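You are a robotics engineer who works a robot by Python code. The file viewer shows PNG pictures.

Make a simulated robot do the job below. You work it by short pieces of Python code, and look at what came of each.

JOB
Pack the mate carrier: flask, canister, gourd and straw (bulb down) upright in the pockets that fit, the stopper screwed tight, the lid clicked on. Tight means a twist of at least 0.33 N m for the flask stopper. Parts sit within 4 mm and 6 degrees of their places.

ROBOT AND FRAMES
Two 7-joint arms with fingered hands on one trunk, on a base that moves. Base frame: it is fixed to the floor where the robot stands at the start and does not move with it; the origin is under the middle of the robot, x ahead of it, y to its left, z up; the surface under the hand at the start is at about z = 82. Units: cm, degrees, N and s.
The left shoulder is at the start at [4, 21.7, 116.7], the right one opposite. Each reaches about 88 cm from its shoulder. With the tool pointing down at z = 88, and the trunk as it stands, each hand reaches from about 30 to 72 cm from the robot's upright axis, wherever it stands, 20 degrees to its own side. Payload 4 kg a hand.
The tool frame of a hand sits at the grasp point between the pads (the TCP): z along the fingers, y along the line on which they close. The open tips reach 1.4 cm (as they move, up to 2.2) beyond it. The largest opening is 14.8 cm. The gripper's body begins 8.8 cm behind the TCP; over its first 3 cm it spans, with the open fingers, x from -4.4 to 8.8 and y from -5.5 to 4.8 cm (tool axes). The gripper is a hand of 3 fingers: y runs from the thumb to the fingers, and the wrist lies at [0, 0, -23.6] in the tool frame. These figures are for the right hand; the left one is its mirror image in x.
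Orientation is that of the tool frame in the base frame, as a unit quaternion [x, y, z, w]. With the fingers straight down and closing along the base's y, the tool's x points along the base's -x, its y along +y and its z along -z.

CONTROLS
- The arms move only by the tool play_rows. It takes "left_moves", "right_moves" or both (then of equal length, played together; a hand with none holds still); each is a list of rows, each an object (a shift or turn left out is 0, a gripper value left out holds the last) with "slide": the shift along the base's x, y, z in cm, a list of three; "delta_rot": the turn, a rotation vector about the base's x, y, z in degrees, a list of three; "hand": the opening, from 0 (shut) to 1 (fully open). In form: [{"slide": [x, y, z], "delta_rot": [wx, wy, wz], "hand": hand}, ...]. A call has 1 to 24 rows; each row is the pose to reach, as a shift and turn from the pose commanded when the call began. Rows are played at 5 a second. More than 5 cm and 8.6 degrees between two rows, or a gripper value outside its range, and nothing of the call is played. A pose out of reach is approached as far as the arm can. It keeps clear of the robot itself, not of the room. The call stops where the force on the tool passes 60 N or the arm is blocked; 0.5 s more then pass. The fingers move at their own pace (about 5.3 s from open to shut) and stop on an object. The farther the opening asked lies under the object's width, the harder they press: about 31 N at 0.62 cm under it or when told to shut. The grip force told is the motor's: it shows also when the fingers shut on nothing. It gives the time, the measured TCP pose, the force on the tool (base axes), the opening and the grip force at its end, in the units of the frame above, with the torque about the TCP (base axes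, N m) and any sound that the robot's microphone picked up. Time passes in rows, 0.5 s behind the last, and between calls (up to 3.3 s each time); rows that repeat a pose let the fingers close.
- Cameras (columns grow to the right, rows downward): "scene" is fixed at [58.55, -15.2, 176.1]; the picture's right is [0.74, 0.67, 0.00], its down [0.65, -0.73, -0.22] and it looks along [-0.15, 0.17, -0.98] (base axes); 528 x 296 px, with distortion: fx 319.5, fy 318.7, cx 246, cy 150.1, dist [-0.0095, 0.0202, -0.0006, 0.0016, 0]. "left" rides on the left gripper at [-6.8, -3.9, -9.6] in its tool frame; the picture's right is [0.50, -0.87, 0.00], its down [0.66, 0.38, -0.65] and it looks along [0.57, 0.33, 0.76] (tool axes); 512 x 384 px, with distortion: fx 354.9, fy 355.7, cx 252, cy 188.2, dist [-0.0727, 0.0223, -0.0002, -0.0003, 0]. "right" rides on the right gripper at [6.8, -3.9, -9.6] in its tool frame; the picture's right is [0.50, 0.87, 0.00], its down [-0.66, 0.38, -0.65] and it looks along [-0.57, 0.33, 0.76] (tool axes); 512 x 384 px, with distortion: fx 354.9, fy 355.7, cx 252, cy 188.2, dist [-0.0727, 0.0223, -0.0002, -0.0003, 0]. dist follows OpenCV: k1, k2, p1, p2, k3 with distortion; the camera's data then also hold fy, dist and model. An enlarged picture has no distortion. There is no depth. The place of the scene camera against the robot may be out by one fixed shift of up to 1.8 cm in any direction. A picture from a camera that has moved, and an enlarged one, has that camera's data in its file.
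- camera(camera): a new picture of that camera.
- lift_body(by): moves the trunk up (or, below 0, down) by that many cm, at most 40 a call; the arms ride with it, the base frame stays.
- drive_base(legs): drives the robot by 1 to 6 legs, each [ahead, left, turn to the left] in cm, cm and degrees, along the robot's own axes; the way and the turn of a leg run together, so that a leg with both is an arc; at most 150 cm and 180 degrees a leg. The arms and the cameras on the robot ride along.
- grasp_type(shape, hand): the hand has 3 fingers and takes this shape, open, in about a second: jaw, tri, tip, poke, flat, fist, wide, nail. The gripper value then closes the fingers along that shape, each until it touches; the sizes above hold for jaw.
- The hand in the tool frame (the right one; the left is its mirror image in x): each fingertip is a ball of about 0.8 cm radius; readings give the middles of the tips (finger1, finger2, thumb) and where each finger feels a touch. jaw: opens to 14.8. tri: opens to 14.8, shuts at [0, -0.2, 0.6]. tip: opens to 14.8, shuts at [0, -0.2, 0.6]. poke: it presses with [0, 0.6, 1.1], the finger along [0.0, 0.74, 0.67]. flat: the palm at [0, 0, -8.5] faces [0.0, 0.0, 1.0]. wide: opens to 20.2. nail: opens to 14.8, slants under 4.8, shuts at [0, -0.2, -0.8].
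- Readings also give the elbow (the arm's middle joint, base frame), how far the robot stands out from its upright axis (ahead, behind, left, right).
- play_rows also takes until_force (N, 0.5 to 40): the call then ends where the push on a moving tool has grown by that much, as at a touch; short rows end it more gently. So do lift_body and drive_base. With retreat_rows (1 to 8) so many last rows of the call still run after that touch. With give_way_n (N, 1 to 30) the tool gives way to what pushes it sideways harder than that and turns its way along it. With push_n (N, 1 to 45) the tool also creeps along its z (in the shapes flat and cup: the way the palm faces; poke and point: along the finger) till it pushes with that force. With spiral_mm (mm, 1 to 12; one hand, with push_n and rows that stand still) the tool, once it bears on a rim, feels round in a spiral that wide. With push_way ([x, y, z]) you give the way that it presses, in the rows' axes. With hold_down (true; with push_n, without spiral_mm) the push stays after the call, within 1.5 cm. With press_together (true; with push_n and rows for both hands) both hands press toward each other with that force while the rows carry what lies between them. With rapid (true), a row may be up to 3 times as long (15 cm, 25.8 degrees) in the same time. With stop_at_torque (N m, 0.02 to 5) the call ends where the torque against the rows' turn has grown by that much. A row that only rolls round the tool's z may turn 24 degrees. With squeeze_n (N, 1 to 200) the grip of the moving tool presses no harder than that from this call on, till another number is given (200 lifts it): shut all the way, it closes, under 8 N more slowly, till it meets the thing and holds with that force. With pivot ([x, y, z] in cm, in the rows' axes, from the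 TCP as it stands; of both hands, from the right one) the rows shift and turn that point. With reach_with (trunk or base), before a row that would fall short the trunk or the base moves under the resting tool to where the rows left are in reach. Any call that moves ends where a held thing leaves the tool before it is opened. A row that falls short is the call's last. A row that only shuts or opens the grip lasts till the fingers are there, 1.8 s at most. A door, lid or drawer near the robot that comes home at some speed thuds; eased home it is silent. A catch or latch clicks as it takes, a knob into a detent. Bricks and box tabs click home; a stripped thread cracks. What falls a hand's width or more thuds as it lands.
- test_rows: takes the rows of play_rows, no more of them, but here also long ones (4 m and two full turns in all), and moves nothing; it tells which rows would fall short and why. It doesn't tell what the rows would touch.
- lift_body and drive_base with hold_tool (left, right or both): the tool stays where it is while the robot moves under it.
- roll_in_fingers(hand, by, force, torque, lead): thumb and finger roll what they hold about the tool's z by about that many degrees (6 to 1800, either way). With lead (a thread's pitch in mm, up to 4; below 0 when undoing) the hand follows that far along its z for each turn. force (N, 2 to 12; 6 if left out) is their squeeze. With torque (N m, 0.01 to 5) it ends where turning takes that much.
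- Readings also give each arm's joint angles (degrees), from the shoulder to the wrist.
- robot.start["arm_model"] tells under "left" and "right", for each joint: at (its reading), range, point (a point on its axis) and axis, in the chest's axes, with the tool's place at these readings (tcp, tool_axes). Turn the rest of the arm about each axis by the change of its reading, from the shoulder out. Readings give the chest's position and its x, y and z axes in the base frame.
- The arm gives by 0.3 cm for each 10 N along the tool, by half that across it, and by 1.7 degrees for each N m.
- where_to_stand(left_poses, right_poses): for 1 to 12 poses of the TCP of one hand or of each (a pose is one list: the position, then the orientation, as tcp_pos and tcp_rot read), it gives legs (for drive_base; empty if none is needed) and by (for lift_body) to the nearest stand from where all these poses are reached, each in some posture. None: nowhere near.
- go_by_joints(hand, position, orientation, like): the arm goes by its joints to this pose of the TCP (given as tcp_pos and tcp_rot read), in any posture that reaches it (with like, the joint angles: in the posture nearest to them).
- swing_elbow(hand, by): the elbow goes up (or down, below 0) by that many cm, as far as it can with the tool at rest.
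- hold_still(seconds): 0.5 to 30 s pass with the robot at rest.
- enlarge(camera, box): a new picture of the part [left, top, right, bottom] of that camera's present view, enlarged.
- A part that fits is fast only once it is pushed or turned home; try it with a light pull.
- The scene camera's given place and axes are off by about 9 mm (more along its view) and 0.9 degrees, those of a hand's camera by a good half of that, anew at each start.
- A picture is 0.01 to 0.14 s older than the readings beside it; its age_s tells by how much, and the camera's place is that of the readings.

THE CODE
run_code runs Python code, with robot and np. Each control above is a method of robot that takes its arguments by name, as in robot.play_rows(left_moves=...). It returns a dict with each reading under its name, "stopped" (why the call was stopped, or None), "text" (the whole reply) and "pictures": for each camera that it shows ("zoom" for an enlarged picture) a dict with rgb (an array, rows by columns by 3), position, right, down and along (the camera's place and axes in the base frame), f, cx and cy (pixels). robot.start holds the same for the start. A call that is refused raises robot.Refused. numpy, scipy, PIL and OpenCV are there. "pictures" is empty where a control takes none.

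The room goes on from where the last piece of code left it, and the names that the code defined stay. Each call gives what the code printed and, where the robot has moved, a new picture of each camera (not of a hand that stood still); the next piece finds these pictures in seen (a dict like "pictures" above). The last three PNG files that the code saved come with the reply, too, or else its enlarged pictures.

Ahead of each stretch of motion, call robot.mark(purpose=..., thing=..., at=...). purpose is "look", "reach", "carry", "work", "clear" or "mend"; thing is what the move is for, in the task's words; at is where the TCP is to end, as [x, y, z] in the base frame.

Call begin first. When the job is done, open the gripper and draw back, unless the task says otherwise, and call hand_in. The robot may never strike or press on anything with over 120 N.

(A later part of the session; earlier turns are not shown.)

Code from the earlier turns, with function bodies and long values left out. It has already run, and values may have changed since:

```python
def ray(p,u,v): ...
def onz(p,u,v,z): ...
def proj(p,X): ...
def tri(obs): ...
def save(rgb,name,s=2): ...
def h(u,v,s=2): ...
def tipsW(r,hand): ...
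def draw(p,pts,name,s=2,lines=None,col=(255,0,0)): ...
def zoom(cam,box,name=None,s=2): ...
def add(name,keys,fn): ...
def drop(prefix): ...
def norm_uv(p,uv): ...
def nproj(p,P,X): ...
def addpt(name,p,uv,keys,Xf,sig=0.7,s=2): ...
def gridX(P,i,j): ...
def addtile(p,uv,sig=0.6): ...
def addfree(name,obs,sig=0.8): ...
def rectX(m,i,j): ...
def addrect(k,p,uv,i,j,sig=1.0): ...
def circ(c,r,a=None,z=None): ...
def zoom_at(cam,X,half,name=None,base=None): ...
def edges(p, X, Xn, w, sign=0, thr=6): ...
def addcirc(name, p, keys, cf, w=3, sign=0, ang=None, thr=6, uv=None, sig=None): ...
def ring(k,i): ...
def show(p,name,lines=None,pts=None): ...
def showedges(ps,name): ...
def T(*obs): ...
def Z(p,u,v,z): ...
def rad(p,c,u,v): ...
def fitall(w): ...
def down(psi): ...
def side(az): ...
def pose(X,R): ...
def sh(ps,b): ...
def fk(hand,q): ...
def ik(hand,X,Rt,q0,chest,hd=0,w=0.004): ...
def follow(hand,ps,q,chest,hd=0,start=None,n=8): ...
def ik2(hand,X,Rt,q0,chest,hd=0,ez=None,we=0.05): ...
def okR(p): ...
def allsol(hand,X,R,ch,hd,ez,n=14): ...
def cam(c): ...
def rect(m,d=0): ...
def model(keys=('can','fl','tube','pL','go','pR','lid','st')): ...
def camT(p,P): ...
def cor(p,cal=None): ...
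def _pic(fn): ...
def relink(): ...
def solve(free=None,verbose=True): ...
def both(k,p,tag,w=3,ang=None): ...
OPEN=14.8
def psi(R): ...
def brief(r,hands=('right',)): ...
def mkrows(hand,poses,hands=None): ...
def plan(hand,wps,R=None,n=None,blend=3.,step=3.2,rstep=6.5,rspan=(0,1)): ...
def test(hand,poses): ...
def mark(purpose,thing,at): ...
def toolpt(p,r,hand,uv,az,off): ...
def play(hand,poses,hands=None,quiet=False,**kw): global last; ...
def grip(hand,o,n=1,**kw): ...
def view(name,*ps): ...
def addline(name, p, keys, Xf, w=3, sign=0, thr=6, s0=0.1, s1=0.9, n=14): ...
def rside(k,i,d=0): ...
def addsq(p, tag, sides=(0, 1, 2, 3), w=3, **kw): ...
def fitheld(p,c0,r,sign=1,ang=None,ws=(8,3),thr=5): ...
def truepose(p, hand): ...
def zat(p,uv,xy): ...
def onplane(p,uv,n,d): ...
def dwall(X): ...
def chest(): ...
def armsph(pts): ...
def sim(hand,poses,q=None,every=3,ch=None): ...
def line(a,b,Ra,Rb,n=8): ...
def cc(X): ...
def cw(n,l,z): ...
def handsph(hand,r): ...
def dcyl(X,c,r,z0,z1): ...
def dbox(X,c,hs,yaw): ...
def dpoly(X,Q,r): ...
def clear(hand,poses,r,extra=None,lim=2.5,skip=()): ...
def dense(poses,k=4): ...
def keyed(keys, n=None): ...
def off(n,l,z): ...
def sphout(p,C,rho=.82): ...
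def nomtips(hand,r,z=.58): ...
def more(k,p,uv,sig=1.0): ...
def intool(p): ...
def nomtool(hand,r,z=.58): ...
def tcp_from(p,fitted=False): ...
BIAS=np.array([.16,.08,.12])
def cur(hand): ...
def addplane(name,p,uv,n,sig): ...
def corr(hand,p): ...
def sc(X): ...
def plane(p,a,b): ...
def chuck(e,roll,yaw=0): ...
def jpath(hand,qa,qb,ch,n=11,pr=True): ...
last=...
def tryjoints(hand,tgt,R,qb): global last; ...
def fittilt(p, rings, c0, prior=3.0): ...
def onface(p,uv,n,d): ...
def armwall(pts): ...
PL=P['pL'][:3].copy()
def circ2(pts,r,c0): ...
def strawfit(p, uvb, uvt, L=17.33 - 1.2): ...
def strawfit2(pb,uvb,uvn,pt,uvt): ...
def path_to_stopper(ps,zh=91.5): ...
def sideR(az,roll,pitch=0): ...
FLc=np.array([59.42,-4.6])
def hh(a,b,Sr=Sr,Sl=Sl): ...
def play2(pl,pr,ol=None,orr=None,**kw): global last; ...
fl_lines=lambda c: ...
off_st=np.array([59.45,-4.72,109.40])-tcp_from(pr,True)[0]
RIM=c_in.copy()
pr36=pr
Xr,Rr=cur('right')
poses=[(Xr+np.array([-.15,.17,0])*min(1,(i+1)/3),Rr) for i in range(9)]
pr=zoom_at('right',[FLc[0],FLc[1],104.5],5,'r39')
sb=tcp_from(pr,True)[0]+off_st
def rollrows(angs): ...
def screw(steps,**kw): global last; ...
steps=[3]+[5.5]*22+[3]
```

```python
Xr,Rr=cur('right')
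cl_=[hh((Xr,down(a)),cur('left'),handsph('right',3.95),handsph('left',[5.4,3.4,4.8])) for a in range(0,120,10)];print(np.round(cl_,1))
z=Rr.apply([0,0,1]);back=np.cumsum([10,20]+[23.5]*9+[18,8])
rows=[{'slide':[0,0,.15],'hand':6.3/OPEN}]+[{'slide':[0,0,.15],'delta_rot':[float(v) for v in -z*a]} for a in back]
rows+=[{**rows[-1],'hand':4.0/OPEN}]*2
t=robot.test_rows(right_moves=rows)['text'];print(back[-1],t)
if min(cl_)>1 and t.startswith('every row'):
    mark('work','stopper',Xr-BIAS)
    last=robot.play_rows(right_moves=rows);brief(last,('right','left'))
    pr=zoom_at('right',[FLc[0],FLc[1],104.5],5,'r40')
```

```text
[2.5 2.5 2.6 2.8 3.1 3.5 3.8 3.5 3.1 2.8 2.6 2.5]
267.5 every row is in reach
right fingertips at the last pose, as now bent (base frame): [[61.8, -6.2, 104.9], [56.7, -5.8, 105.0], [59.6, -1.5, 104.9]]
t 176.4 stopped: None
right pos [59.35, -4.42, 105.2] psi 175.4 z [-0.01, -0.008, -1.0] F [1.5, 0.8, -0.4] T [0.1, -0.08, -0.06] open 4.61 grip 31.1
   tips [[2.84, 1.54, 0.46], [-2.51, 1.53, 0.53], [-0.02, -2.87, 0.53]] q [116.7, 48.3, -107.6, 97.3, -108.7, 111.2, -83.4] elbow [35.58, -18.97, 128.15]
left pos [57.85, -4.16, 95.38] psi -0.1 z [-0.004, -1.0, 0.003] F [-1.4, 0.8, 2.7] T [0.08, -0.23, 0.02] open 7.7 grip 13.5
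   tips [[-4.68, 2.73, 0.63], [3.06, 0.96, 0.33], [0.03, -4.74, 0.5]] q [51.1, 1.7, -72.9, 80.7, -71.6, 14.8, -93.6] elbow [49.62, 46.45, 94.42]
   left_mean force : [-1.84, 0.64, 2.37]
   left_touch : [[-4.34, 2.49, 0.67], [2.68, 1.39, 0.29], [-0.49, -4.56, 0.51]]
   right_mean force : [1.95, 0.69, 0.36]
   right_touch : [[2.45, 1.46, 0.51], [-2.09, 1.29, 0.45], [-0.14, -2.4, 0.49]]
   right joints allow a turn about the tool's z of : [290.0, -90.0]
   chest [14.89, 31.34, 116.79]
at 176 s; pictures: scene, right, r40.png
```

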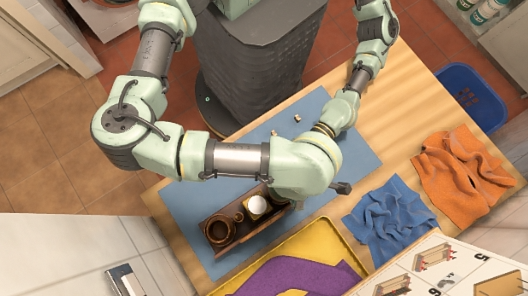

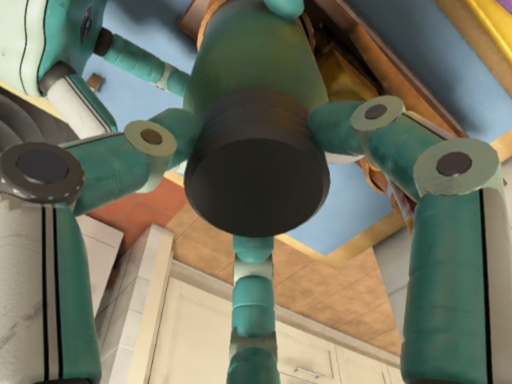

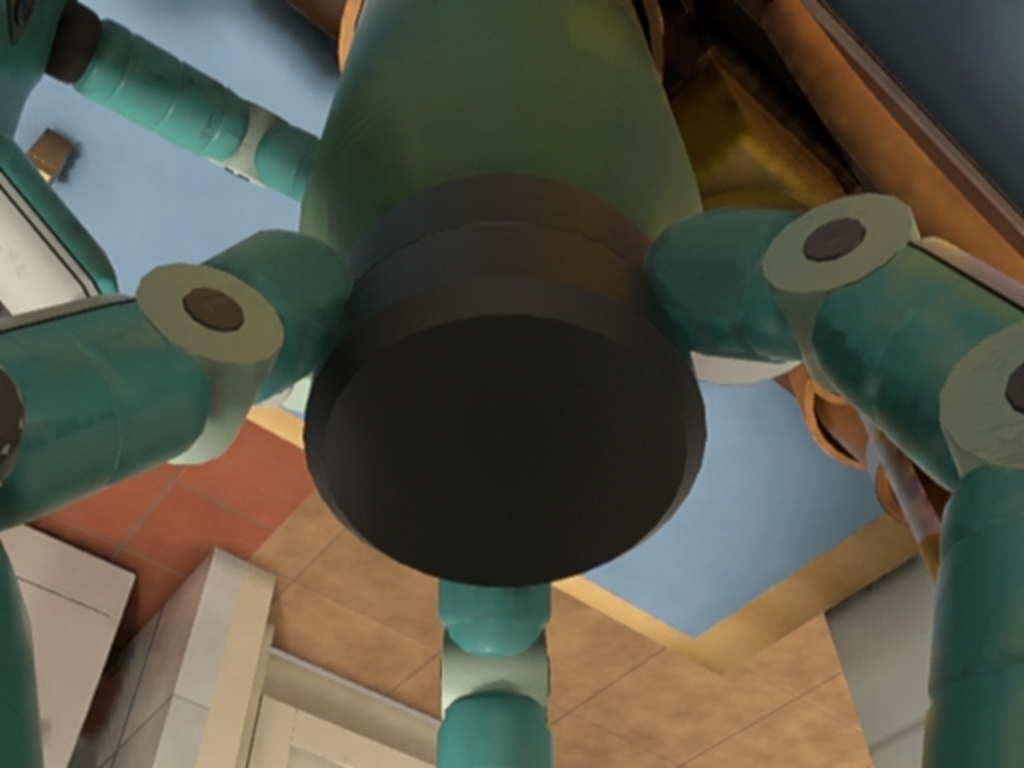

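```python
steps=[3]+[6]*23
screw(steps,push_n=5,stop_at_torque=0.45)
if not last['stopped'] and last['right_wrist_torque'][2]<0.2:
    screw([3]+[5]*22,push_n=5,stop_at_torque=0.38)
```

```text
t 181.9 stopped: None
right pos [59.57, -4.52, 105.01] psi 34.6 z [-0.002, -0.007, -1.0] F [1.4, -2.3, 5.9] T [-0.11, -0.04, 0.06] open 4.66 grip 31.2
   tips [[2.84, 1.54, 0.46], [-2.51, 1.53, 0.53], [-0.02, -2.87, 0.53]] q [106.6, 49.5, -92.7, 97.1, -120.9, 122.5, 53.1] elbow [36.38, -19.51, 124.26]
left pos [57.81, -4.09, 95.38] psi -0.0 z [-0.003, -1.0, 0.005] F [-2.9, 2.5, 0.9] T [-0.05, -0.35, -0.06] open 7.69 grip 13.4
   tips [[-4.68, 2.73, 0.63], [3.06, 0.96, 0.33], [0.03, -4.74, 0.5]] q [50.8, 1.7, -72.5, 80.7, -71.6, 15.2, -94.4] elbow [49.61, 46.85, 94.53]
   left_touch : [[-4.18, 2.52, 0.7], [2.69, 1.28, 0.31], [-0.41, -4.47, 0.5]]
   right_touch : [[2.41, 1.32, 0.51], [-2.09, 1.29, 0.44], [-0.05, -2.4, 0.51]]
   right joints allow a turn about the tool's z of : [140.0, -230.0]
   chest [14.76, 31.45, 116.84]
t 187.1 stopped: None
right pos [59.35, -4.56, 104.95] psi -78.2 z [-0.002, -0.006, -1.0] F [-0.3, -3.1, 4.8] T [-0.09, 0.15, 0.04] open 4.71 grip 30.9
   tips [[2.74, 1.52, 0.5], [-2.51, 1.53, 0.53], [0.05, -2.82, 0.54]] q [95.7, 49.1, -76.2, 97.6, -136.2, 137.5, 157.8] elbow [37.15, -19.44, 119.99]
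left pos [57.73, -3.98, 95.51] psi 0.0 z [-0.003, -1.0, 0.007] F [-0.2, 1.7, 1.8] T [-0.04, -0.21, -0.02] open 7.68 grip 14.6
   tips [[-4.68, 2.73, 0.63], [3.06, 0.96, 0.33], [0.03, -4.74, 0.5]] q [50.7, 1.7, -72.4, 80.7, -71.5, 15.1, -94.3] elbow [49.61, 46.85, 94.53]
   left_touch : [[-4.26, 2.51, 0.63], [2.71, 1.39, 0.31], [-0.45, -4.53, 0.55]]
   right_touch : [[2.4, 1.34, 0.34], [-2.08, 1.37, 0.32], [-0.03, -2.36, 0.5]]
   right joints allow a turn about the tool's z of : [30.0, -340.0]
   chest [14.74, 31.46, 116.84]
at 187 s; pictures: scene, right
```

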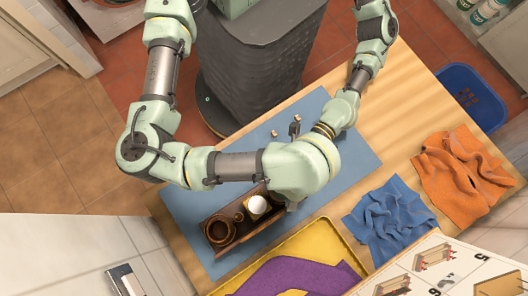

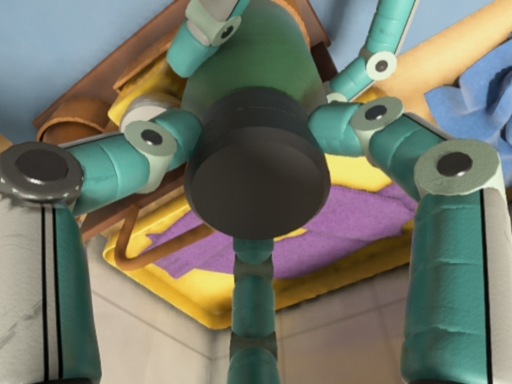

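```python
pr40=pr
pr=zoom_at('right',[FLc[0],FLc[1],104.5],5,'r41')
for nm,p in (('36',pr36),('40',pr40),('41',pr)):
    Xf,Rf=tcp_from(p,True);a0=psi(Rf)+210
    c=fitheld(p,Xf+[0,0,.55],2.6,1,np.arange(a0+75,a0+286,5),ws=(10,3))
    print(nm,'tcp',Xf,'shoulder',c,'in tool',Rf.inv().apply(c-Xf),'bottom z',round(c[2]-2.74,2))
pl1=zoom('left',[312,0,512,150],'l41')
ps=zoom_at('scene',[FLc[0],FLc[1],104],8,'s41')
```

```text
36 tcp [ 59.4   -4.64 111.63] shoulder [ 59.46  -4.75 112.13] in tool [-0.07  0.1  -0.5 ] bottom z 109.39
40 tcp [ 59.44  -4.23 105.26] shoulder [ 59.47  -4.46 106.04] in tool [ 0.04  0.23 -0.78] bottom z 103.3
41 tcp [ 59.4   -4.45 105.12] shoulder [ 59.8   -4.71 105.64] in tool [-0.34  0.33 -0.52] bottom z 102.9
at 187 s; pictures: r41.png, l41.png, s41.png
```

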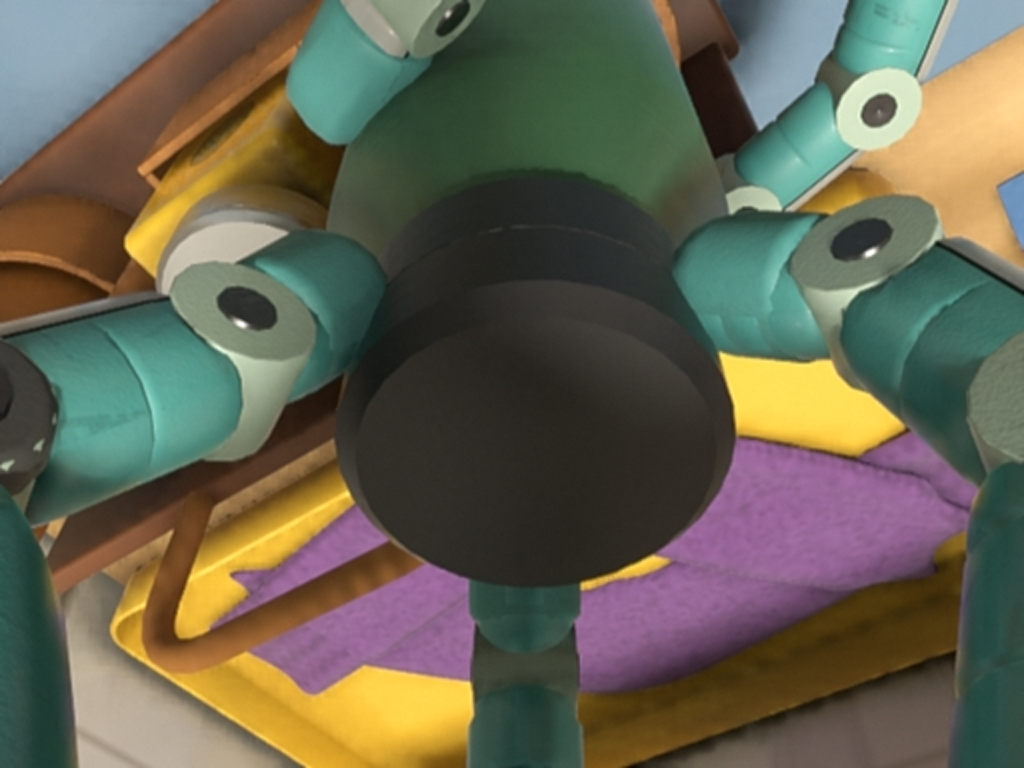

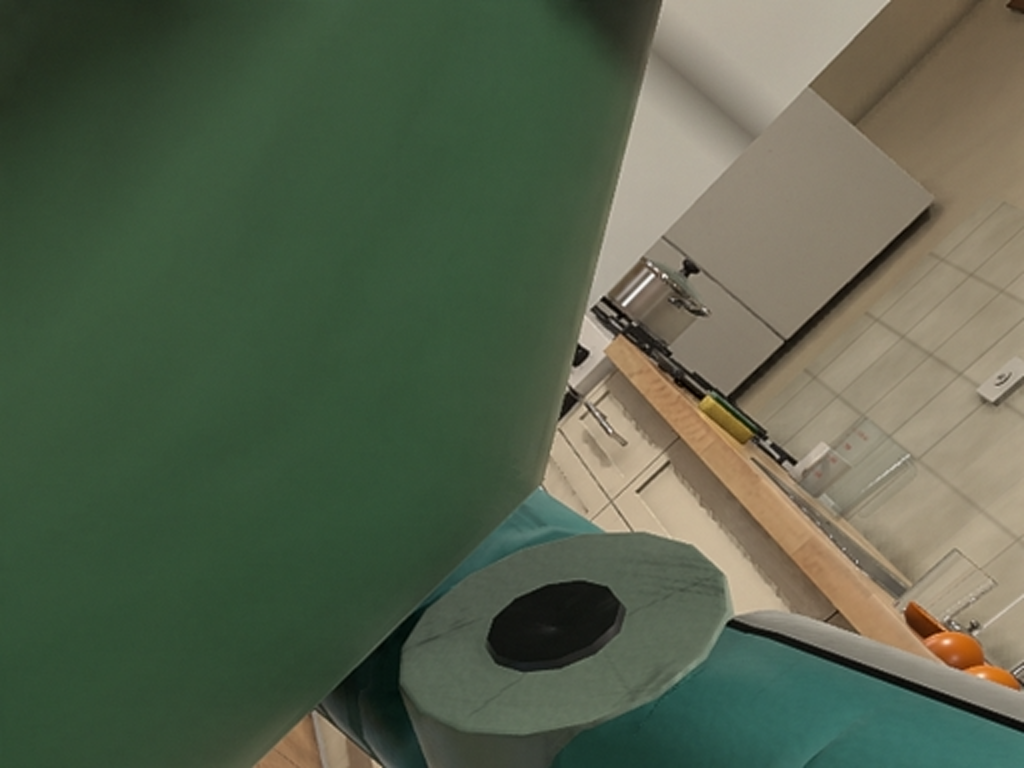

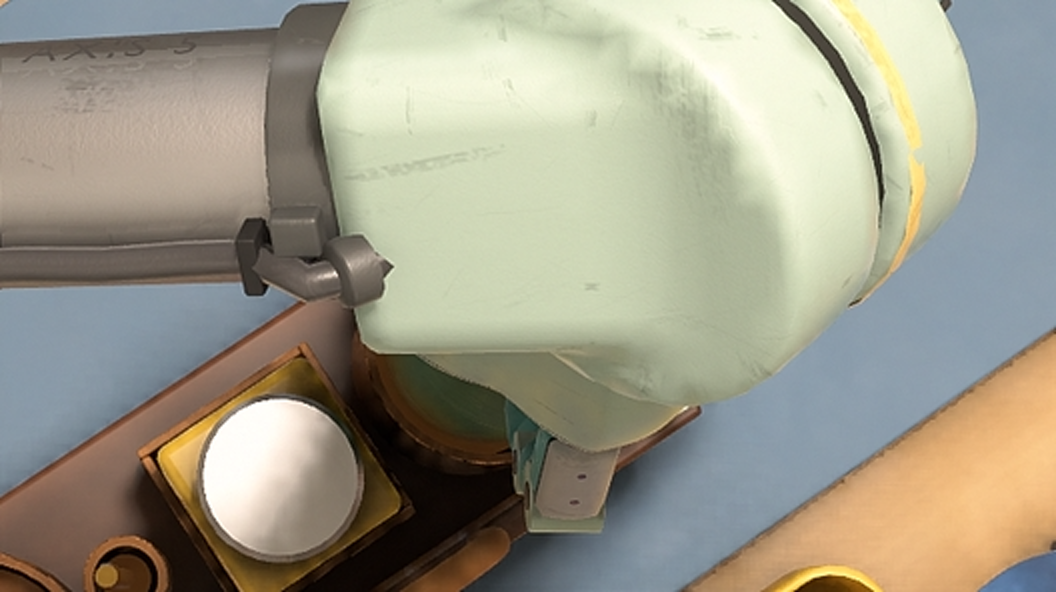

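```python
from PIL import Image
ims=[]
for nm,p in (('36',pr36),('40',pr40),('41',pr)):
    Xf,Rf=tcp_from(p,True);a0=psi(Rf)+210
    c0=Xf+Rf.apply([-.07,.1,-.5] if nm=='36' else [.04,.23,-.8])
    ang=np.r_[np.arange(a0+80,a0+286,4)]
    c=fitheld(p,c0,2.6,1,ang,ws=(4,2))
    ct=fitheld(p,c+[0,0,.3],2.3,0,np.arange(a0-80,a0+81,4).tolist()+np.arange(a0+160,a0+201,4).tolist(),ws=(3,2),thr=1.5)
    print(nm,'tcp',Xf,'shoulder',c,Rf.inv().apply(c-Xf),'top',ct,Rf.inv().apply(ct-Xf))
    if nm!='36':
        q=dict(p);q['rgb']=(255*(np.array(p['rgb'])/255.)**.55).astype(np.uint8)
        show(q,'r%sg'%nm,[circ(c,2.6),circ(ct,2.3),circ(PL,3.83)])
```

```text
36 tcp [ 59.4   -4.64 111.63] shoulder [ 59.45  -4.75 112.14] [-0.07  0.09 -0.51] top [ 59.46  -4.66 112.52] [ 0.01  0.06 -0.89]
40 tcp [ 59.44  -4.23 105.26] shoulder [ 59.47  -4.46 106.04] [ 0.04  0.23 -0.79] top [ 59.53  -4.42 106.4 ] [ 0.1   0.19 -1.14]
41 tcp [ 59.4   -4.45 105.12] shoulder [ 59.61  -4.37 106.  ] [ 0.03  0.22 -0.88] top [ 59.62  -4.32 106.32] [ 0.07  0.24 -1.21]
at 187 s; pictures: r40g.png, r41g.png
```

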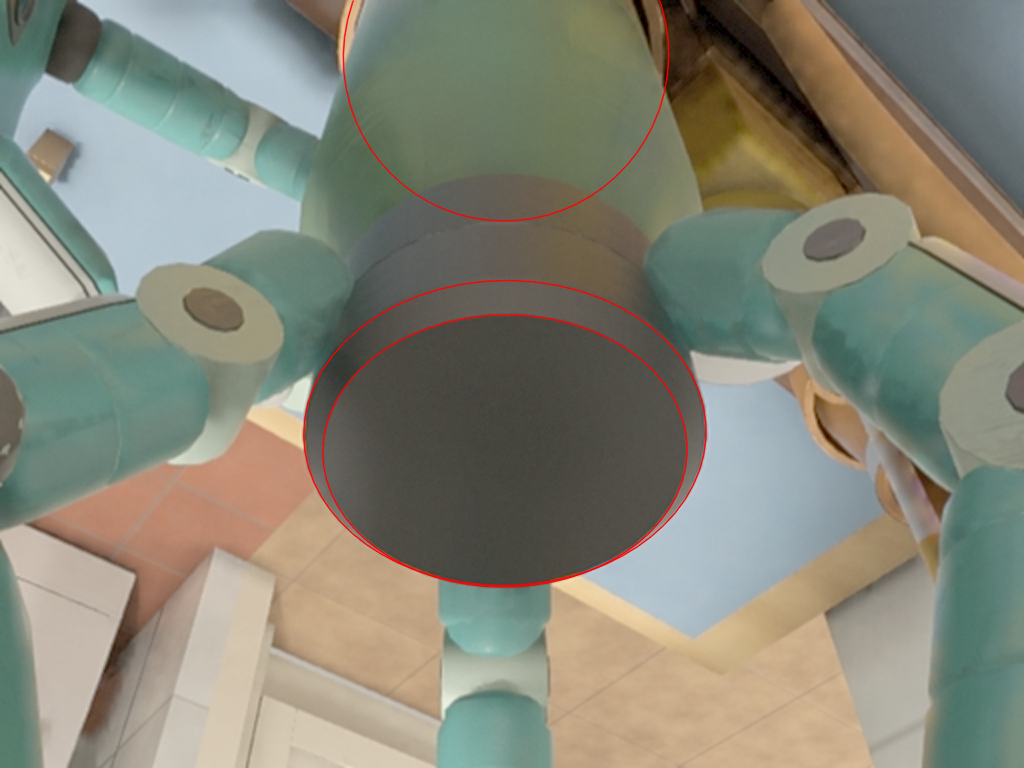

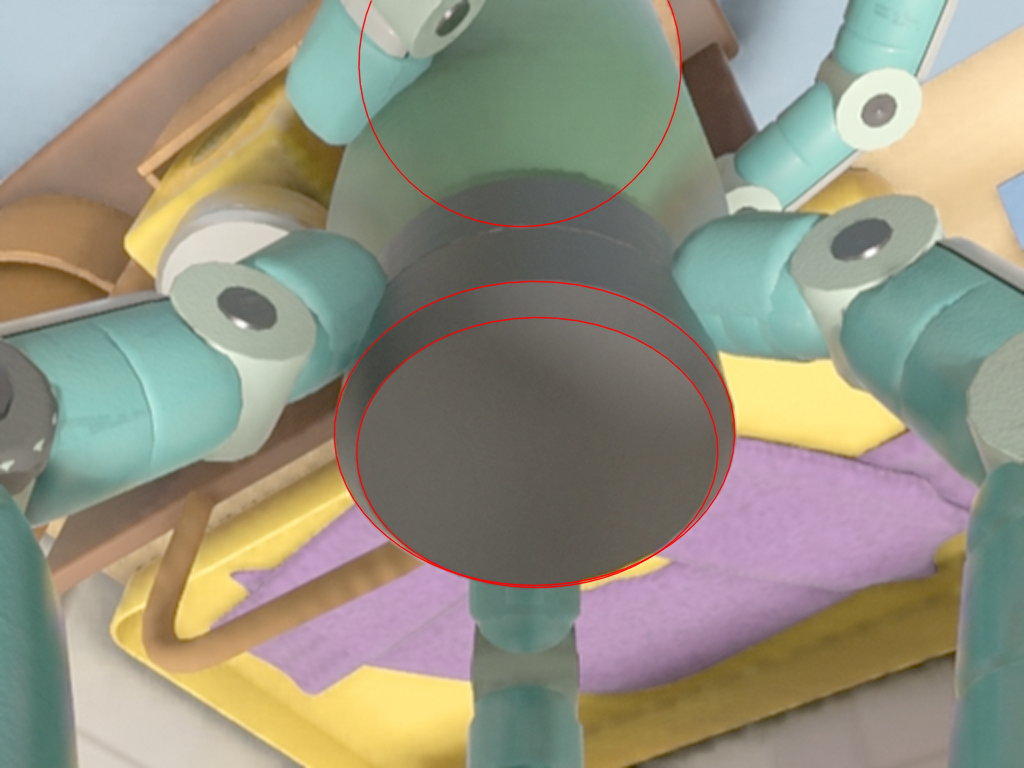

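```python
Xr,Rr=cur('right')
mark('work','stopper',Xr-BIAS+[0,0,.2])
play('right',[(Xr+[0,0,dz],Rr) for dz in (.1,.2,.3,.4,.5,.6)],until_force=8)
brief(last,('left',))
```

```text
t 188.6 stopped: None
right pos [59.33, -4.55, 105.0] psi -78.6 z [-0.004, -0.005, -1.0] F [0.6, -3.7, -0.8] T [-0.12, 0.13, 0.06] open 4.67 grip 31.0
   tips [[2.79, 1.62, 0.5], [-2.51, 1.53, 0.53], [0.05, -2.82, 0.54]] q [95.8, 49.1, -76.1, 97.6, -136.1, 137.7, 158.0] elbow [37.19, -19.55, 120.4]
   left_touch : [[-4.3, 2.47, 0.61], [2.67, 1.27, 0.34], [-0.58, -4.44, 0.5]]
   right_touch : [[2.41, 1.46, 0.53], [-2.24, 1.4, 0.37], [-0.18, -2.4, 0.44]]
   right joints allow a turn about the tool's z of : [30.0, -340.0]
   chest [14.86, 31.38, 116.8]
   meas-target [-0.02  0.01 -0.55] meas-cmd [-0.04 -0.04 -2.16]
t 188.6 stopped: None
left pos [57.71, -4.0, 95.51] psi 0.0 z [-0.003, -1.0, 0.007] F [-0.8, 2.3, 1.6] T [-0.07, -0.26, 0.0] open 7.67 grip 14.3
   tips [[-4.68, 2.73, 0.63], [3.06, 0.96, 0.33], [0.01, -4.75, 0.49]] q [50.8, 1.8, -72.6, 80.9, -71.5, 15.0, -94.1] elbow [49.61, 46.85, 94.53]
   left_touch : [[-4.3, 2.47, 0.61], [2.67, 1.27, 0.34], [-0.58, -4.44, 0.5]]
   right_touch : [[2.41, 1.46, 0.53], [-2.24, 1.4, 0.37], [-0.18, -2.4, 0.44]]
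   right joints allow a turn about the tool's z of : [30.0, -340.0]
   chest [14.86, 31.38, 116.8]
at 189 s; pictures: scene
```

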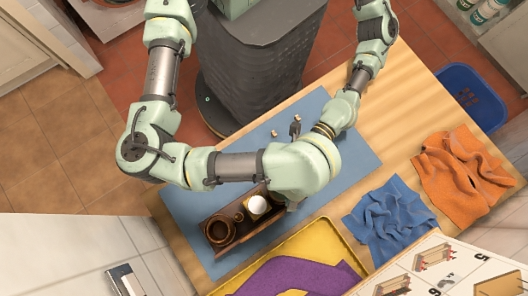

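```python
Xr,Rr=cur('right')
play('right',[(Xr+[0,0,dz],Rr) for dz in (.1,.2,.3,.4,.5)],until_force=4)
brief(last,('left',))
```

```text
t 190.0 stopped: None
right pos [59.32, -4.44, 105.4] psi -78.4 z [-0.003, -0.003, -1.0] F [0.5, -2.8, -2.8] T [-0.12, 0.1, 0.05] open 4.66 grip 31.2
   tips [[2.66, 1.58, 0.43], [-2.62, 1.48, 0.54], [0.05, -2.82, 0.54]] q [96.5, 49.0, -76.3, 97.5, -135.9, 138.0, 157.7] elbow [37.41, -19.61, 120.37]
   left_touch : [[-4.39, 2.24, 0.62], [2.5, 1.18, 0.28], [-0.47, -4.54, 0.43]]
   right_touch : [[2.38, 1.39, 0.52], [-2.19, 1.32, 0.54], [-0.1, -2.41, 0.48]]
   right joints allow a turn about the tool's z of : [30.0, -340.0]
   chest [14.89, 31.36, 116.8]
   meas-target [-0.01  0.11 -0.1 ] meas-cmd [-0.05  0.07 -2.26]
t 190.0 stopped: None
left pos [57.75, -3.98, 95.57] psi -0.0 z [-0.005, -1.0, 0.009] F [-0.8, 1.5, 5.0] T [-0.1, -0.21, -0.02] open 7.61 grip 14.5
   tips [[-4.83, 2.6, 0.57], [2.98, 0.87, 0.35], [0.01, -4.75, 0.49]] q [50.8, 1.7, -72.5, 80.9, -71.5, 14.9, -94.1] elbow [49.7, 46.53, 94.34]
   left_touch : [[-4.39, 2.24, 0.62], [2.5, 1.18, 0.28], [-0.47, -4.54, 0.43]]
   right_touch : [[2.38, 1.39, 0.52], [-2.19, 1.32, 0.54], [-0.1, -2.41, 0.48]]
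   right joints allow a turn about the tool's z of : [30.0, -340.0]
   chest [14.89, 31.36, 116.8]
at 190 s; pictures: scene, right
```

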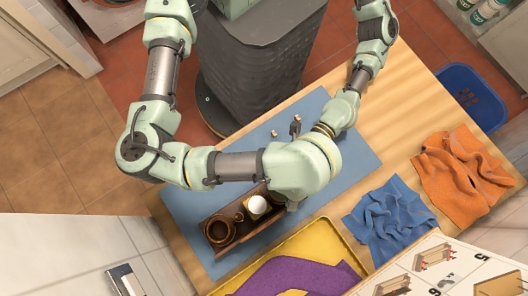

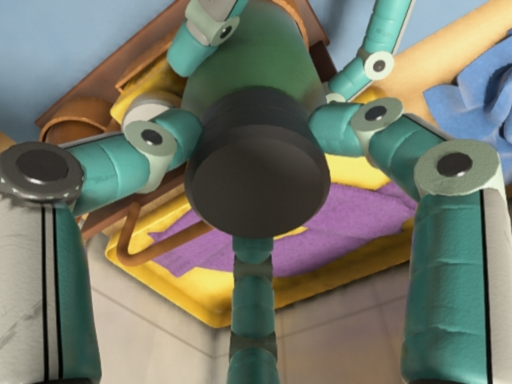

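```python
pl41=pl1;pr41=pr
pl1=zoom('left',[312,0,512,150],'l42')
pr=zoom_at('right',[FLc[0],FLc[1],104.9],5,'r42')
plw=cam('left');save(plw['rgb'],'l42w')
```

```text
at 190 s; pictures: l42.png, r42.png, l42w.png
```

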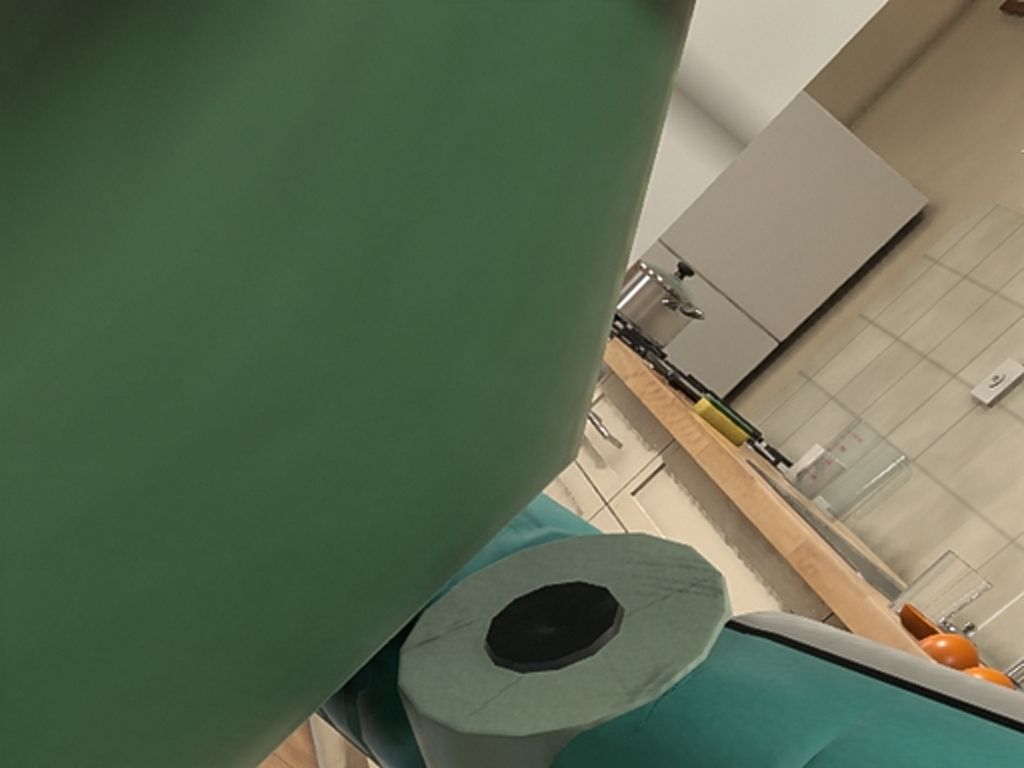

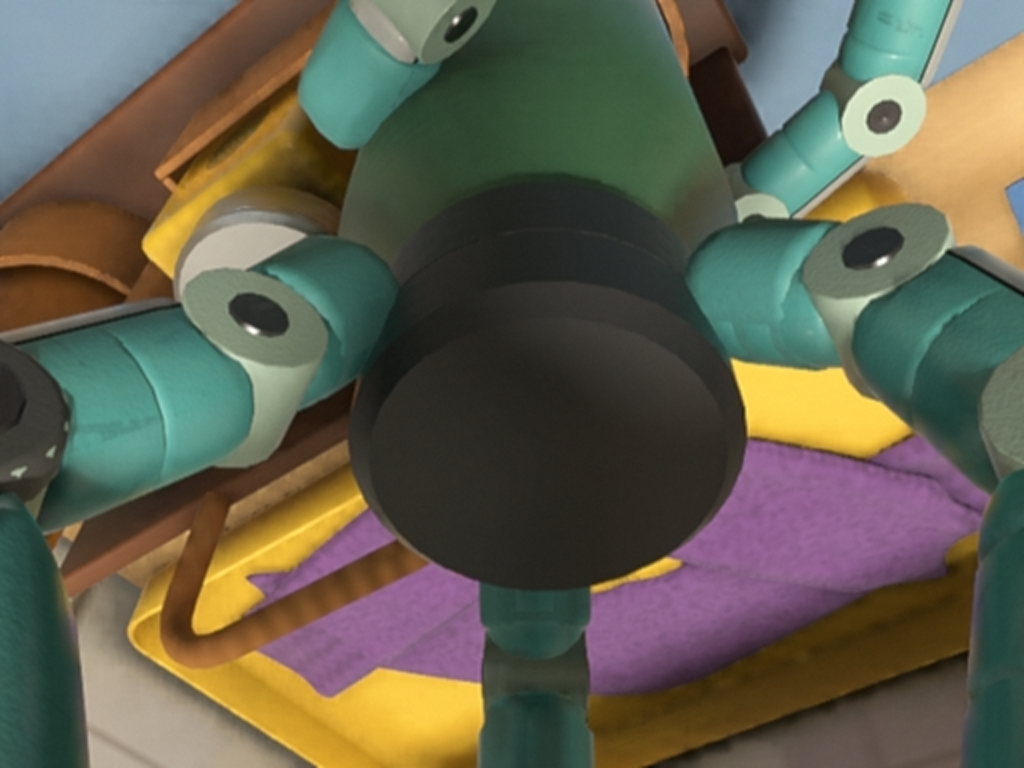

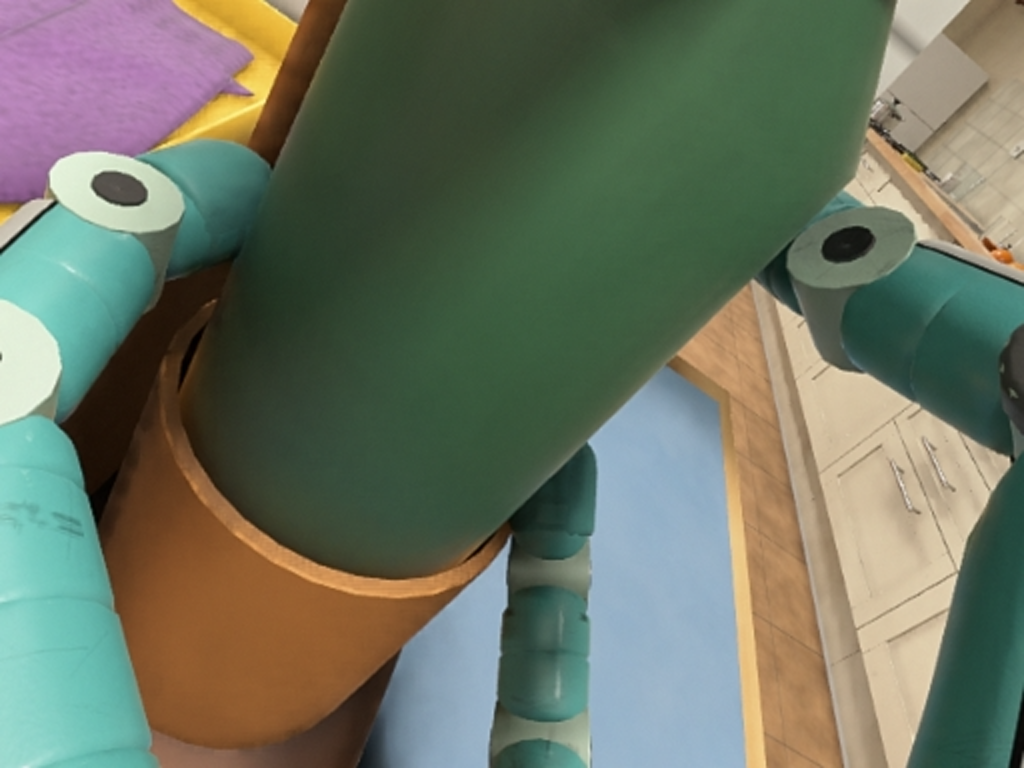

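```python
Xr,Rr=cur('right')
z=Rr.apply([0,0,1]);back=np.cumsum([10,20]+[23.5]*10+[20,10])
s_=[.13,-.13,0.0]
rows=[{'slide':[0,0,-.25]},{'slide':[0,0,-.5]},{'slide':[0,0,-.5],'hand':6.3/OPEN},{'slide':s_}]+[{'slide':s_,'delta_rot':[float(v) for v in -z*a]} for a in back]
rows+=[{**rows[-1],'hand':4.0/OPEN}]*2
t=robot.test_rows(right_moves=rows)['text'];print(back[-1],t)
if t.startswith('every row'):
    mark('work','stopper',Xr-BIAS)
    last=robot.play_rows(right_moves=rows);brief(last,('right','left'))
    pr=zoom_at('right',[FLc[0],FLc[1],104.5],5,'r43');pl1=zoom('left',[312,0,512,150],'l43')
def stfit(p,guess):
    Xf,Rf=tcp_from(p,True);a0=psi(Rf)+210
    c=fitheld(p,Xf+Rf.apply(guess),2.6,1,np.arange(a0+80,a0+286,4),ws=(6,3,2));t_=Rf.inv().apply(c-Xf)
    print('shoulder',c,'in tool',t_,'by reading',round(last['right_tcp_pos'][2]-t_[2],2));show(p,'stfit',[circ(c,2.6)]);return t_
g_=stfit(pr,[-.05,.1,-.5])
```

```text
295.0 every row is in reach
right fingertips at the last pose, as now bent (base frame): [[62.6, -4.3, 105.3], [58.3, -7.3, 105.3], [57.8, -2.3, 105.2]]
t 195.9 stopped: None
right pos [59.54, -4.54, 105.59] psi -143.5 z [0.003, -0.003, -1.0] F [-0.1, -0.8, 0.9] T [-0.05, 0.0, -0.02] open 4.77 grip 31.0
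   tips [[2.66, 1.58, 0.43], [-2.47, 1.55, 0.47], [-0.04, -3.0, 0.44]] q [119.3, 48.0, -111.0, 97.2, -105.9, 108.1, -123.7] elbow [35.27, -18.58, 128.91]
left pos [57.73, -4.03, 95.39] psi -0.1 z [-0.004, -1.0, 0.003] F [-0.4, -0.5, 2.1] T [0.04, -0.21, -0.06] open 7.51 grip 14.1
   tips [[-4.76, 2.69, 0.61], [2.98, 0.87, 0.35], [0.02, -4.7, 0.5]] q [51.0, 1.7, -72.8, 80.6, -71.6, 14.9, -93.8] elbow [49.9, 46.7, 94.67]
   left_mean force : [0.01, -0.02, 0.92]
   left_touch : [[-4.34, 2.53, 0.56], [2.71, 1.24, 0.3], [-0.48, -4.38, 0.48]]
   right_mean force : [0.63, 0.16, 0.12]
   right_touch : [[2.35, 1.45, 0.49], [-2.11, 1.31, 0.53], [0.04, -2.49, 0.45]]
   right joints allow a turn about the tool's z of : [330.0, -50.0]
   chest [14.86, 31.39, 116.81]
shoulder [ 60.08  -4.11 106.63] in tool [ 0.54 -0.01 -0.78] by reading 106.37
at 196 s; pictures: scene, right, r43.png, l43.png, stfit.png
```

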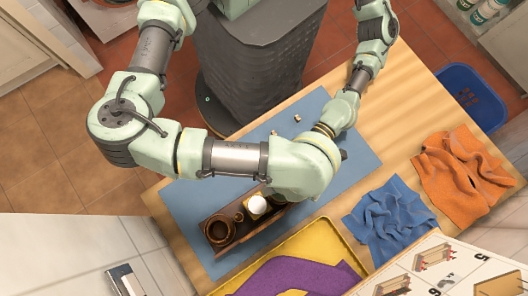

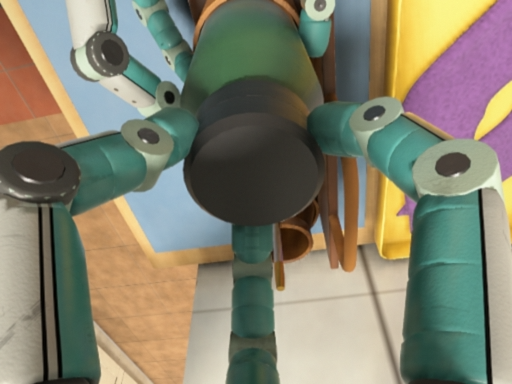

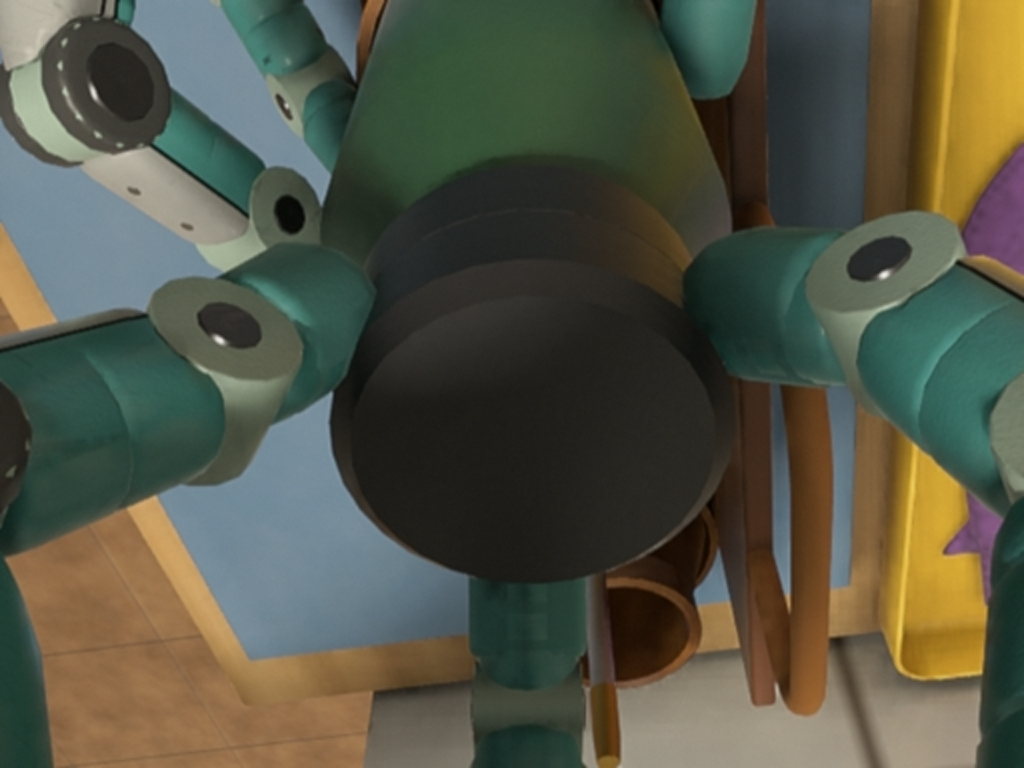

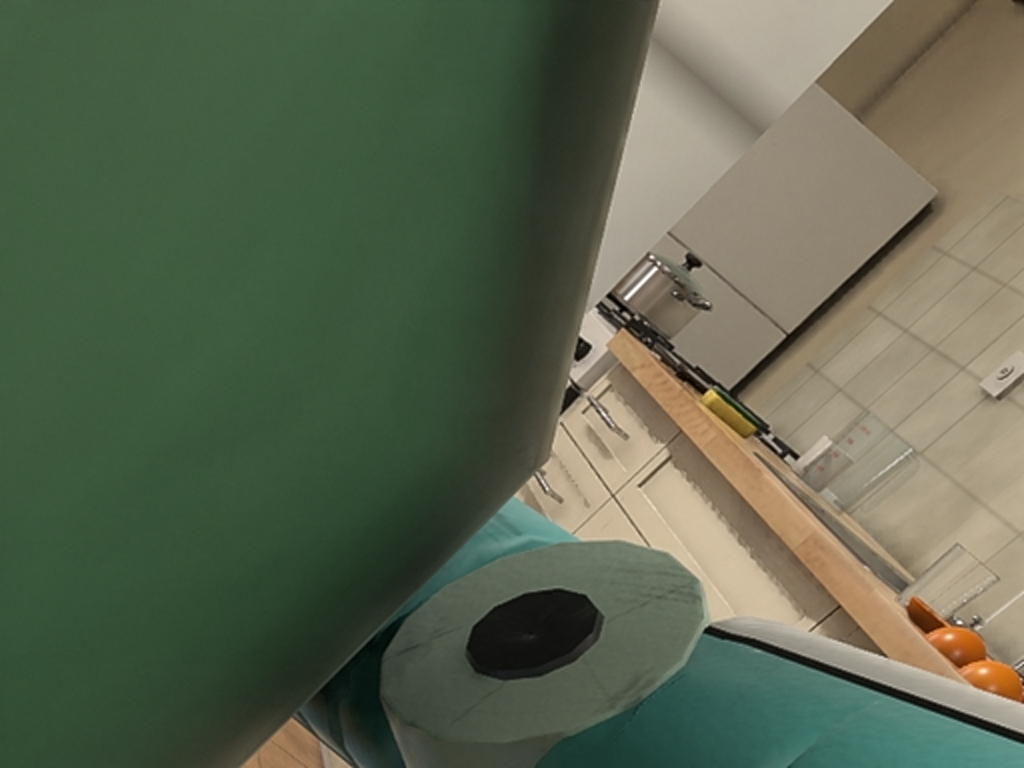

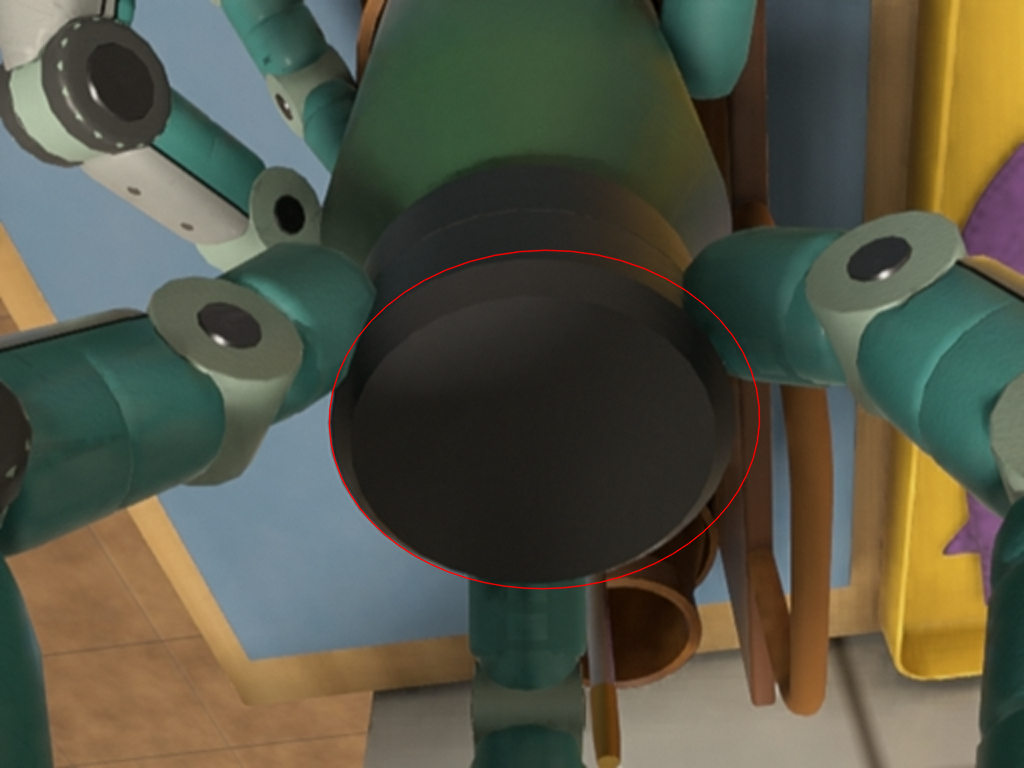

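```python
screw([3]+[6.5]*23,push_n=6,stop_at_torque=0.43)
```

```text
t 201.1 stopped: stopped in row 22 (right hand): the torque grew by the amount asked; the commanded pose is now the measured one
right pos [59.43, -4.49, 105.47] psi 84.3 z [0.001, -0.01, -1.0] F [0.2, -0.5, 2.6] T [-0.07, 0.07, 0.26] open 4.76 grip 30.5
   tips [[2.92, 1.35, 0.5], [-2.25, 1.66, 0.46], [-0.04, -3.0, 0.44]] q [111.3, 49.2, -99.0, 97.3, -115.6, 117.7, 5.5] elbow [36.04, -19.13, 125.68]
left pos [57.74, -4.12, 95.44] psi -1.3 z [-0.024, -1.0, 0.004] F [0.4, -0.6, -0.6] T [-0.06, -0.19, -0.25] open 7.47 grip 14.6
   tips [[-4.79, 2.76, 0.59], [2.87, 0.92, 0.27], [0.0, -4.51, 0.57]] q [50.3, 1.2, -71.2, 79.9, -71.2, 17.9, -97.1] elbow [49.44, 46.31, 94.36]
   left_touch : [[-4.49, 2.52, 0.61], [2.38, 1.19, 0.3], [-0.58, -4.21, 0.52]]
   right_touch : [[2.51, 1.31, 0.46], [-1.88, 1.39, 0.52], [0.06, -2.49, 0.51]]
   right joints allow a turn about the tool's z of : [190.0, -180.0]
   stopped in row 22 (right hand) : the torque grew by the amount asked; the commanded pose is now the measured one
   chest [14.86, 31.39, 116.8]
at 201 s; pictures: scene, right
```

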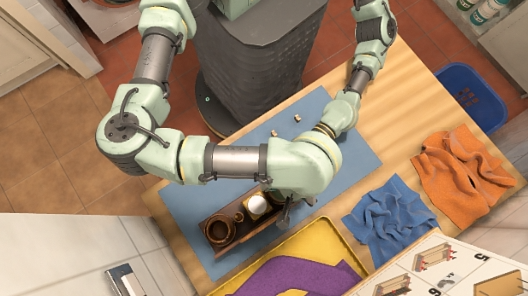

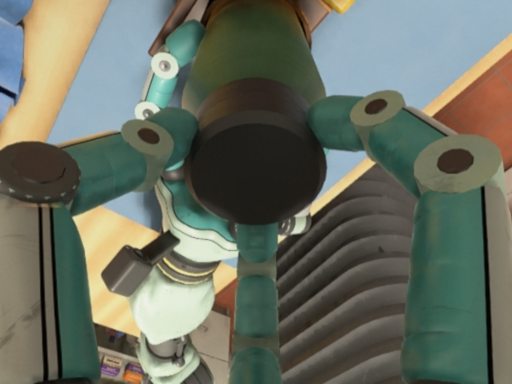

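```python
screw([1.2]*10,stop_at_torque=0.26)
```

```text
t 202.8 stopped: stopped in row 5 (right hand): the torque grew by the amount asked; the commanded pose is now the measured one
right pos [59.42, -4.52, 105.48] psi 81.7 z [-0.004, -0.011, -1.0] F [-1.6, -0.5, -0.5] T [-0.05, 0.08, 0.48] open 4.75 grip 31.4
   tips [[2.79, 1.47, 0.55], [-2.35, 1.59, 0.57], [0.01, -2.85, 0.44]] q [111.3, 49.1, -98.9, 97.2, -115.8, 118.3, 8.0] elbow [35.94, -19.22, 126.04]
left pos [57.6, -4.15, 95.44] psi -2.3 z [-0.044, -0.999, 0.008] F [2.7, -1.2, -1.2] T [-0.1, -0.13, -0.46] open 7.46 grip 14.0
   tips [[-4.8, 2.92, 0.66], [2.87, 0.92, 0.27], [-0.02, -4.41, 0.48]] q [49.8, 0.9, -69.8, 79.3, -70.7, 20.4, -99.9] elbow [49.67, 46.19, 94.28]
   left_touch : [[-4.33, 2.73, 0.59], [2.4, 1.21, 0.29], [-0.5, -4.11, 0.48]]
   right_touch : [[2.48, 1.35, 0.46], [-2.01, 1.39, 0.55], [0.01, -2.48, 0.51]]
   right joints allow a turn about the tool's z of : [190.0, -180.0]
   stopped in row 5 (right hand) : the torque grew by the amount asked; the commanded pose is now the measured one
   chest [14.91, 31.35, 116.8]
at 203 s; pictures: scene
```

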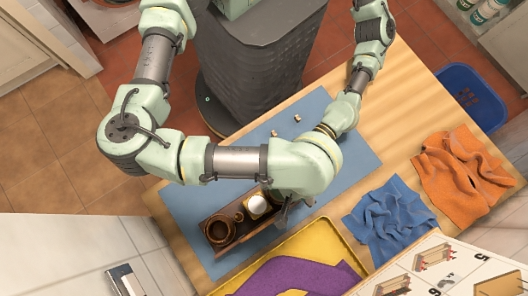

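```python
Xl,Rl=cur('left');Xr,Rr=cur('right')
ol=list(np.linspace(8.1,12.6,9));sh=[np.array([-.3*min(1,(i+1)/5),0,1.1*min(1,(i+.3)/4)]) for i in range(9)]
pL1=[(Xl+s,Rl) for s in sh]
print([round(hh((Xr,Rr),p,handsph('right',3.1),handsph('left',o/2+.8)),1) for p,o in zip(pL1,ol)])
print(clear('left',[pL1[-1]],7.1,lim=3,skip=('stopper',)))
Le=np.array([56.8,13,98.5]);Re=np.array([50.5,3,117.])
pL2=line(pL1[-1][0],Le,Rl,Rl,12);print(clear('left',dense([pL1[-1]]+pL2),7.1,lim=3,skip=('stopper',)))
pR2=plan('right',[Xr+[0,0,7],Re],n=9);sim('right',pR2)
print([round(hh(a,b,handsph('right',4.3),handsph('left',7.1)),1) for a,b in zip([(Xr,Rr)]*3+pR2,pL2)])
```

```text
[np.float64(3.4), np.float64(3.2), np.float64(3.0), np.float64(2.9), np.float64(2.8), np.float64(2.8), np.float64(2.8), np.float64(2.8), np.float64(2.8)]
{'back': (2.35, 0), 'pL': (1.16, 0), 'flask': (0.83, 0)}
{'back': (2.4, 0), 'pL': (1.21, 0), 'flask': (0.82, 1)}
2 [ 59.4  -4.3 111.1] [ 117.   46. -100.   92. -115.  125.    2.] err 0.00 elbow [ 36. -18. 129.] wall 9.9
5 [ 54.5  -0.3 115.1] [ 123.   47.  -97.  102. -111.  129.   10.] err 0.00 elbow [ 35. -18. 131.] wall 10.1
8 [ 50.5   3.  117. ] [ 127.   46.  -96.  109. -104.  128.   19.] err 0.00 elbow [ 34. -18. 133.] wall 10.6
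min wall 9.0
[np.float64(2.4), np.float64(2.5), np.float64(2.7), np.float64(3.3), np.float64(4.9), np.float64(7.2), np.float64(8.5), np.float64(8.9), np.float64(9.5), np.float64(10.4), np.float64(11.3), np.float64(12.0)]
at 203 s; pictures: none, as the robot has not moved
```

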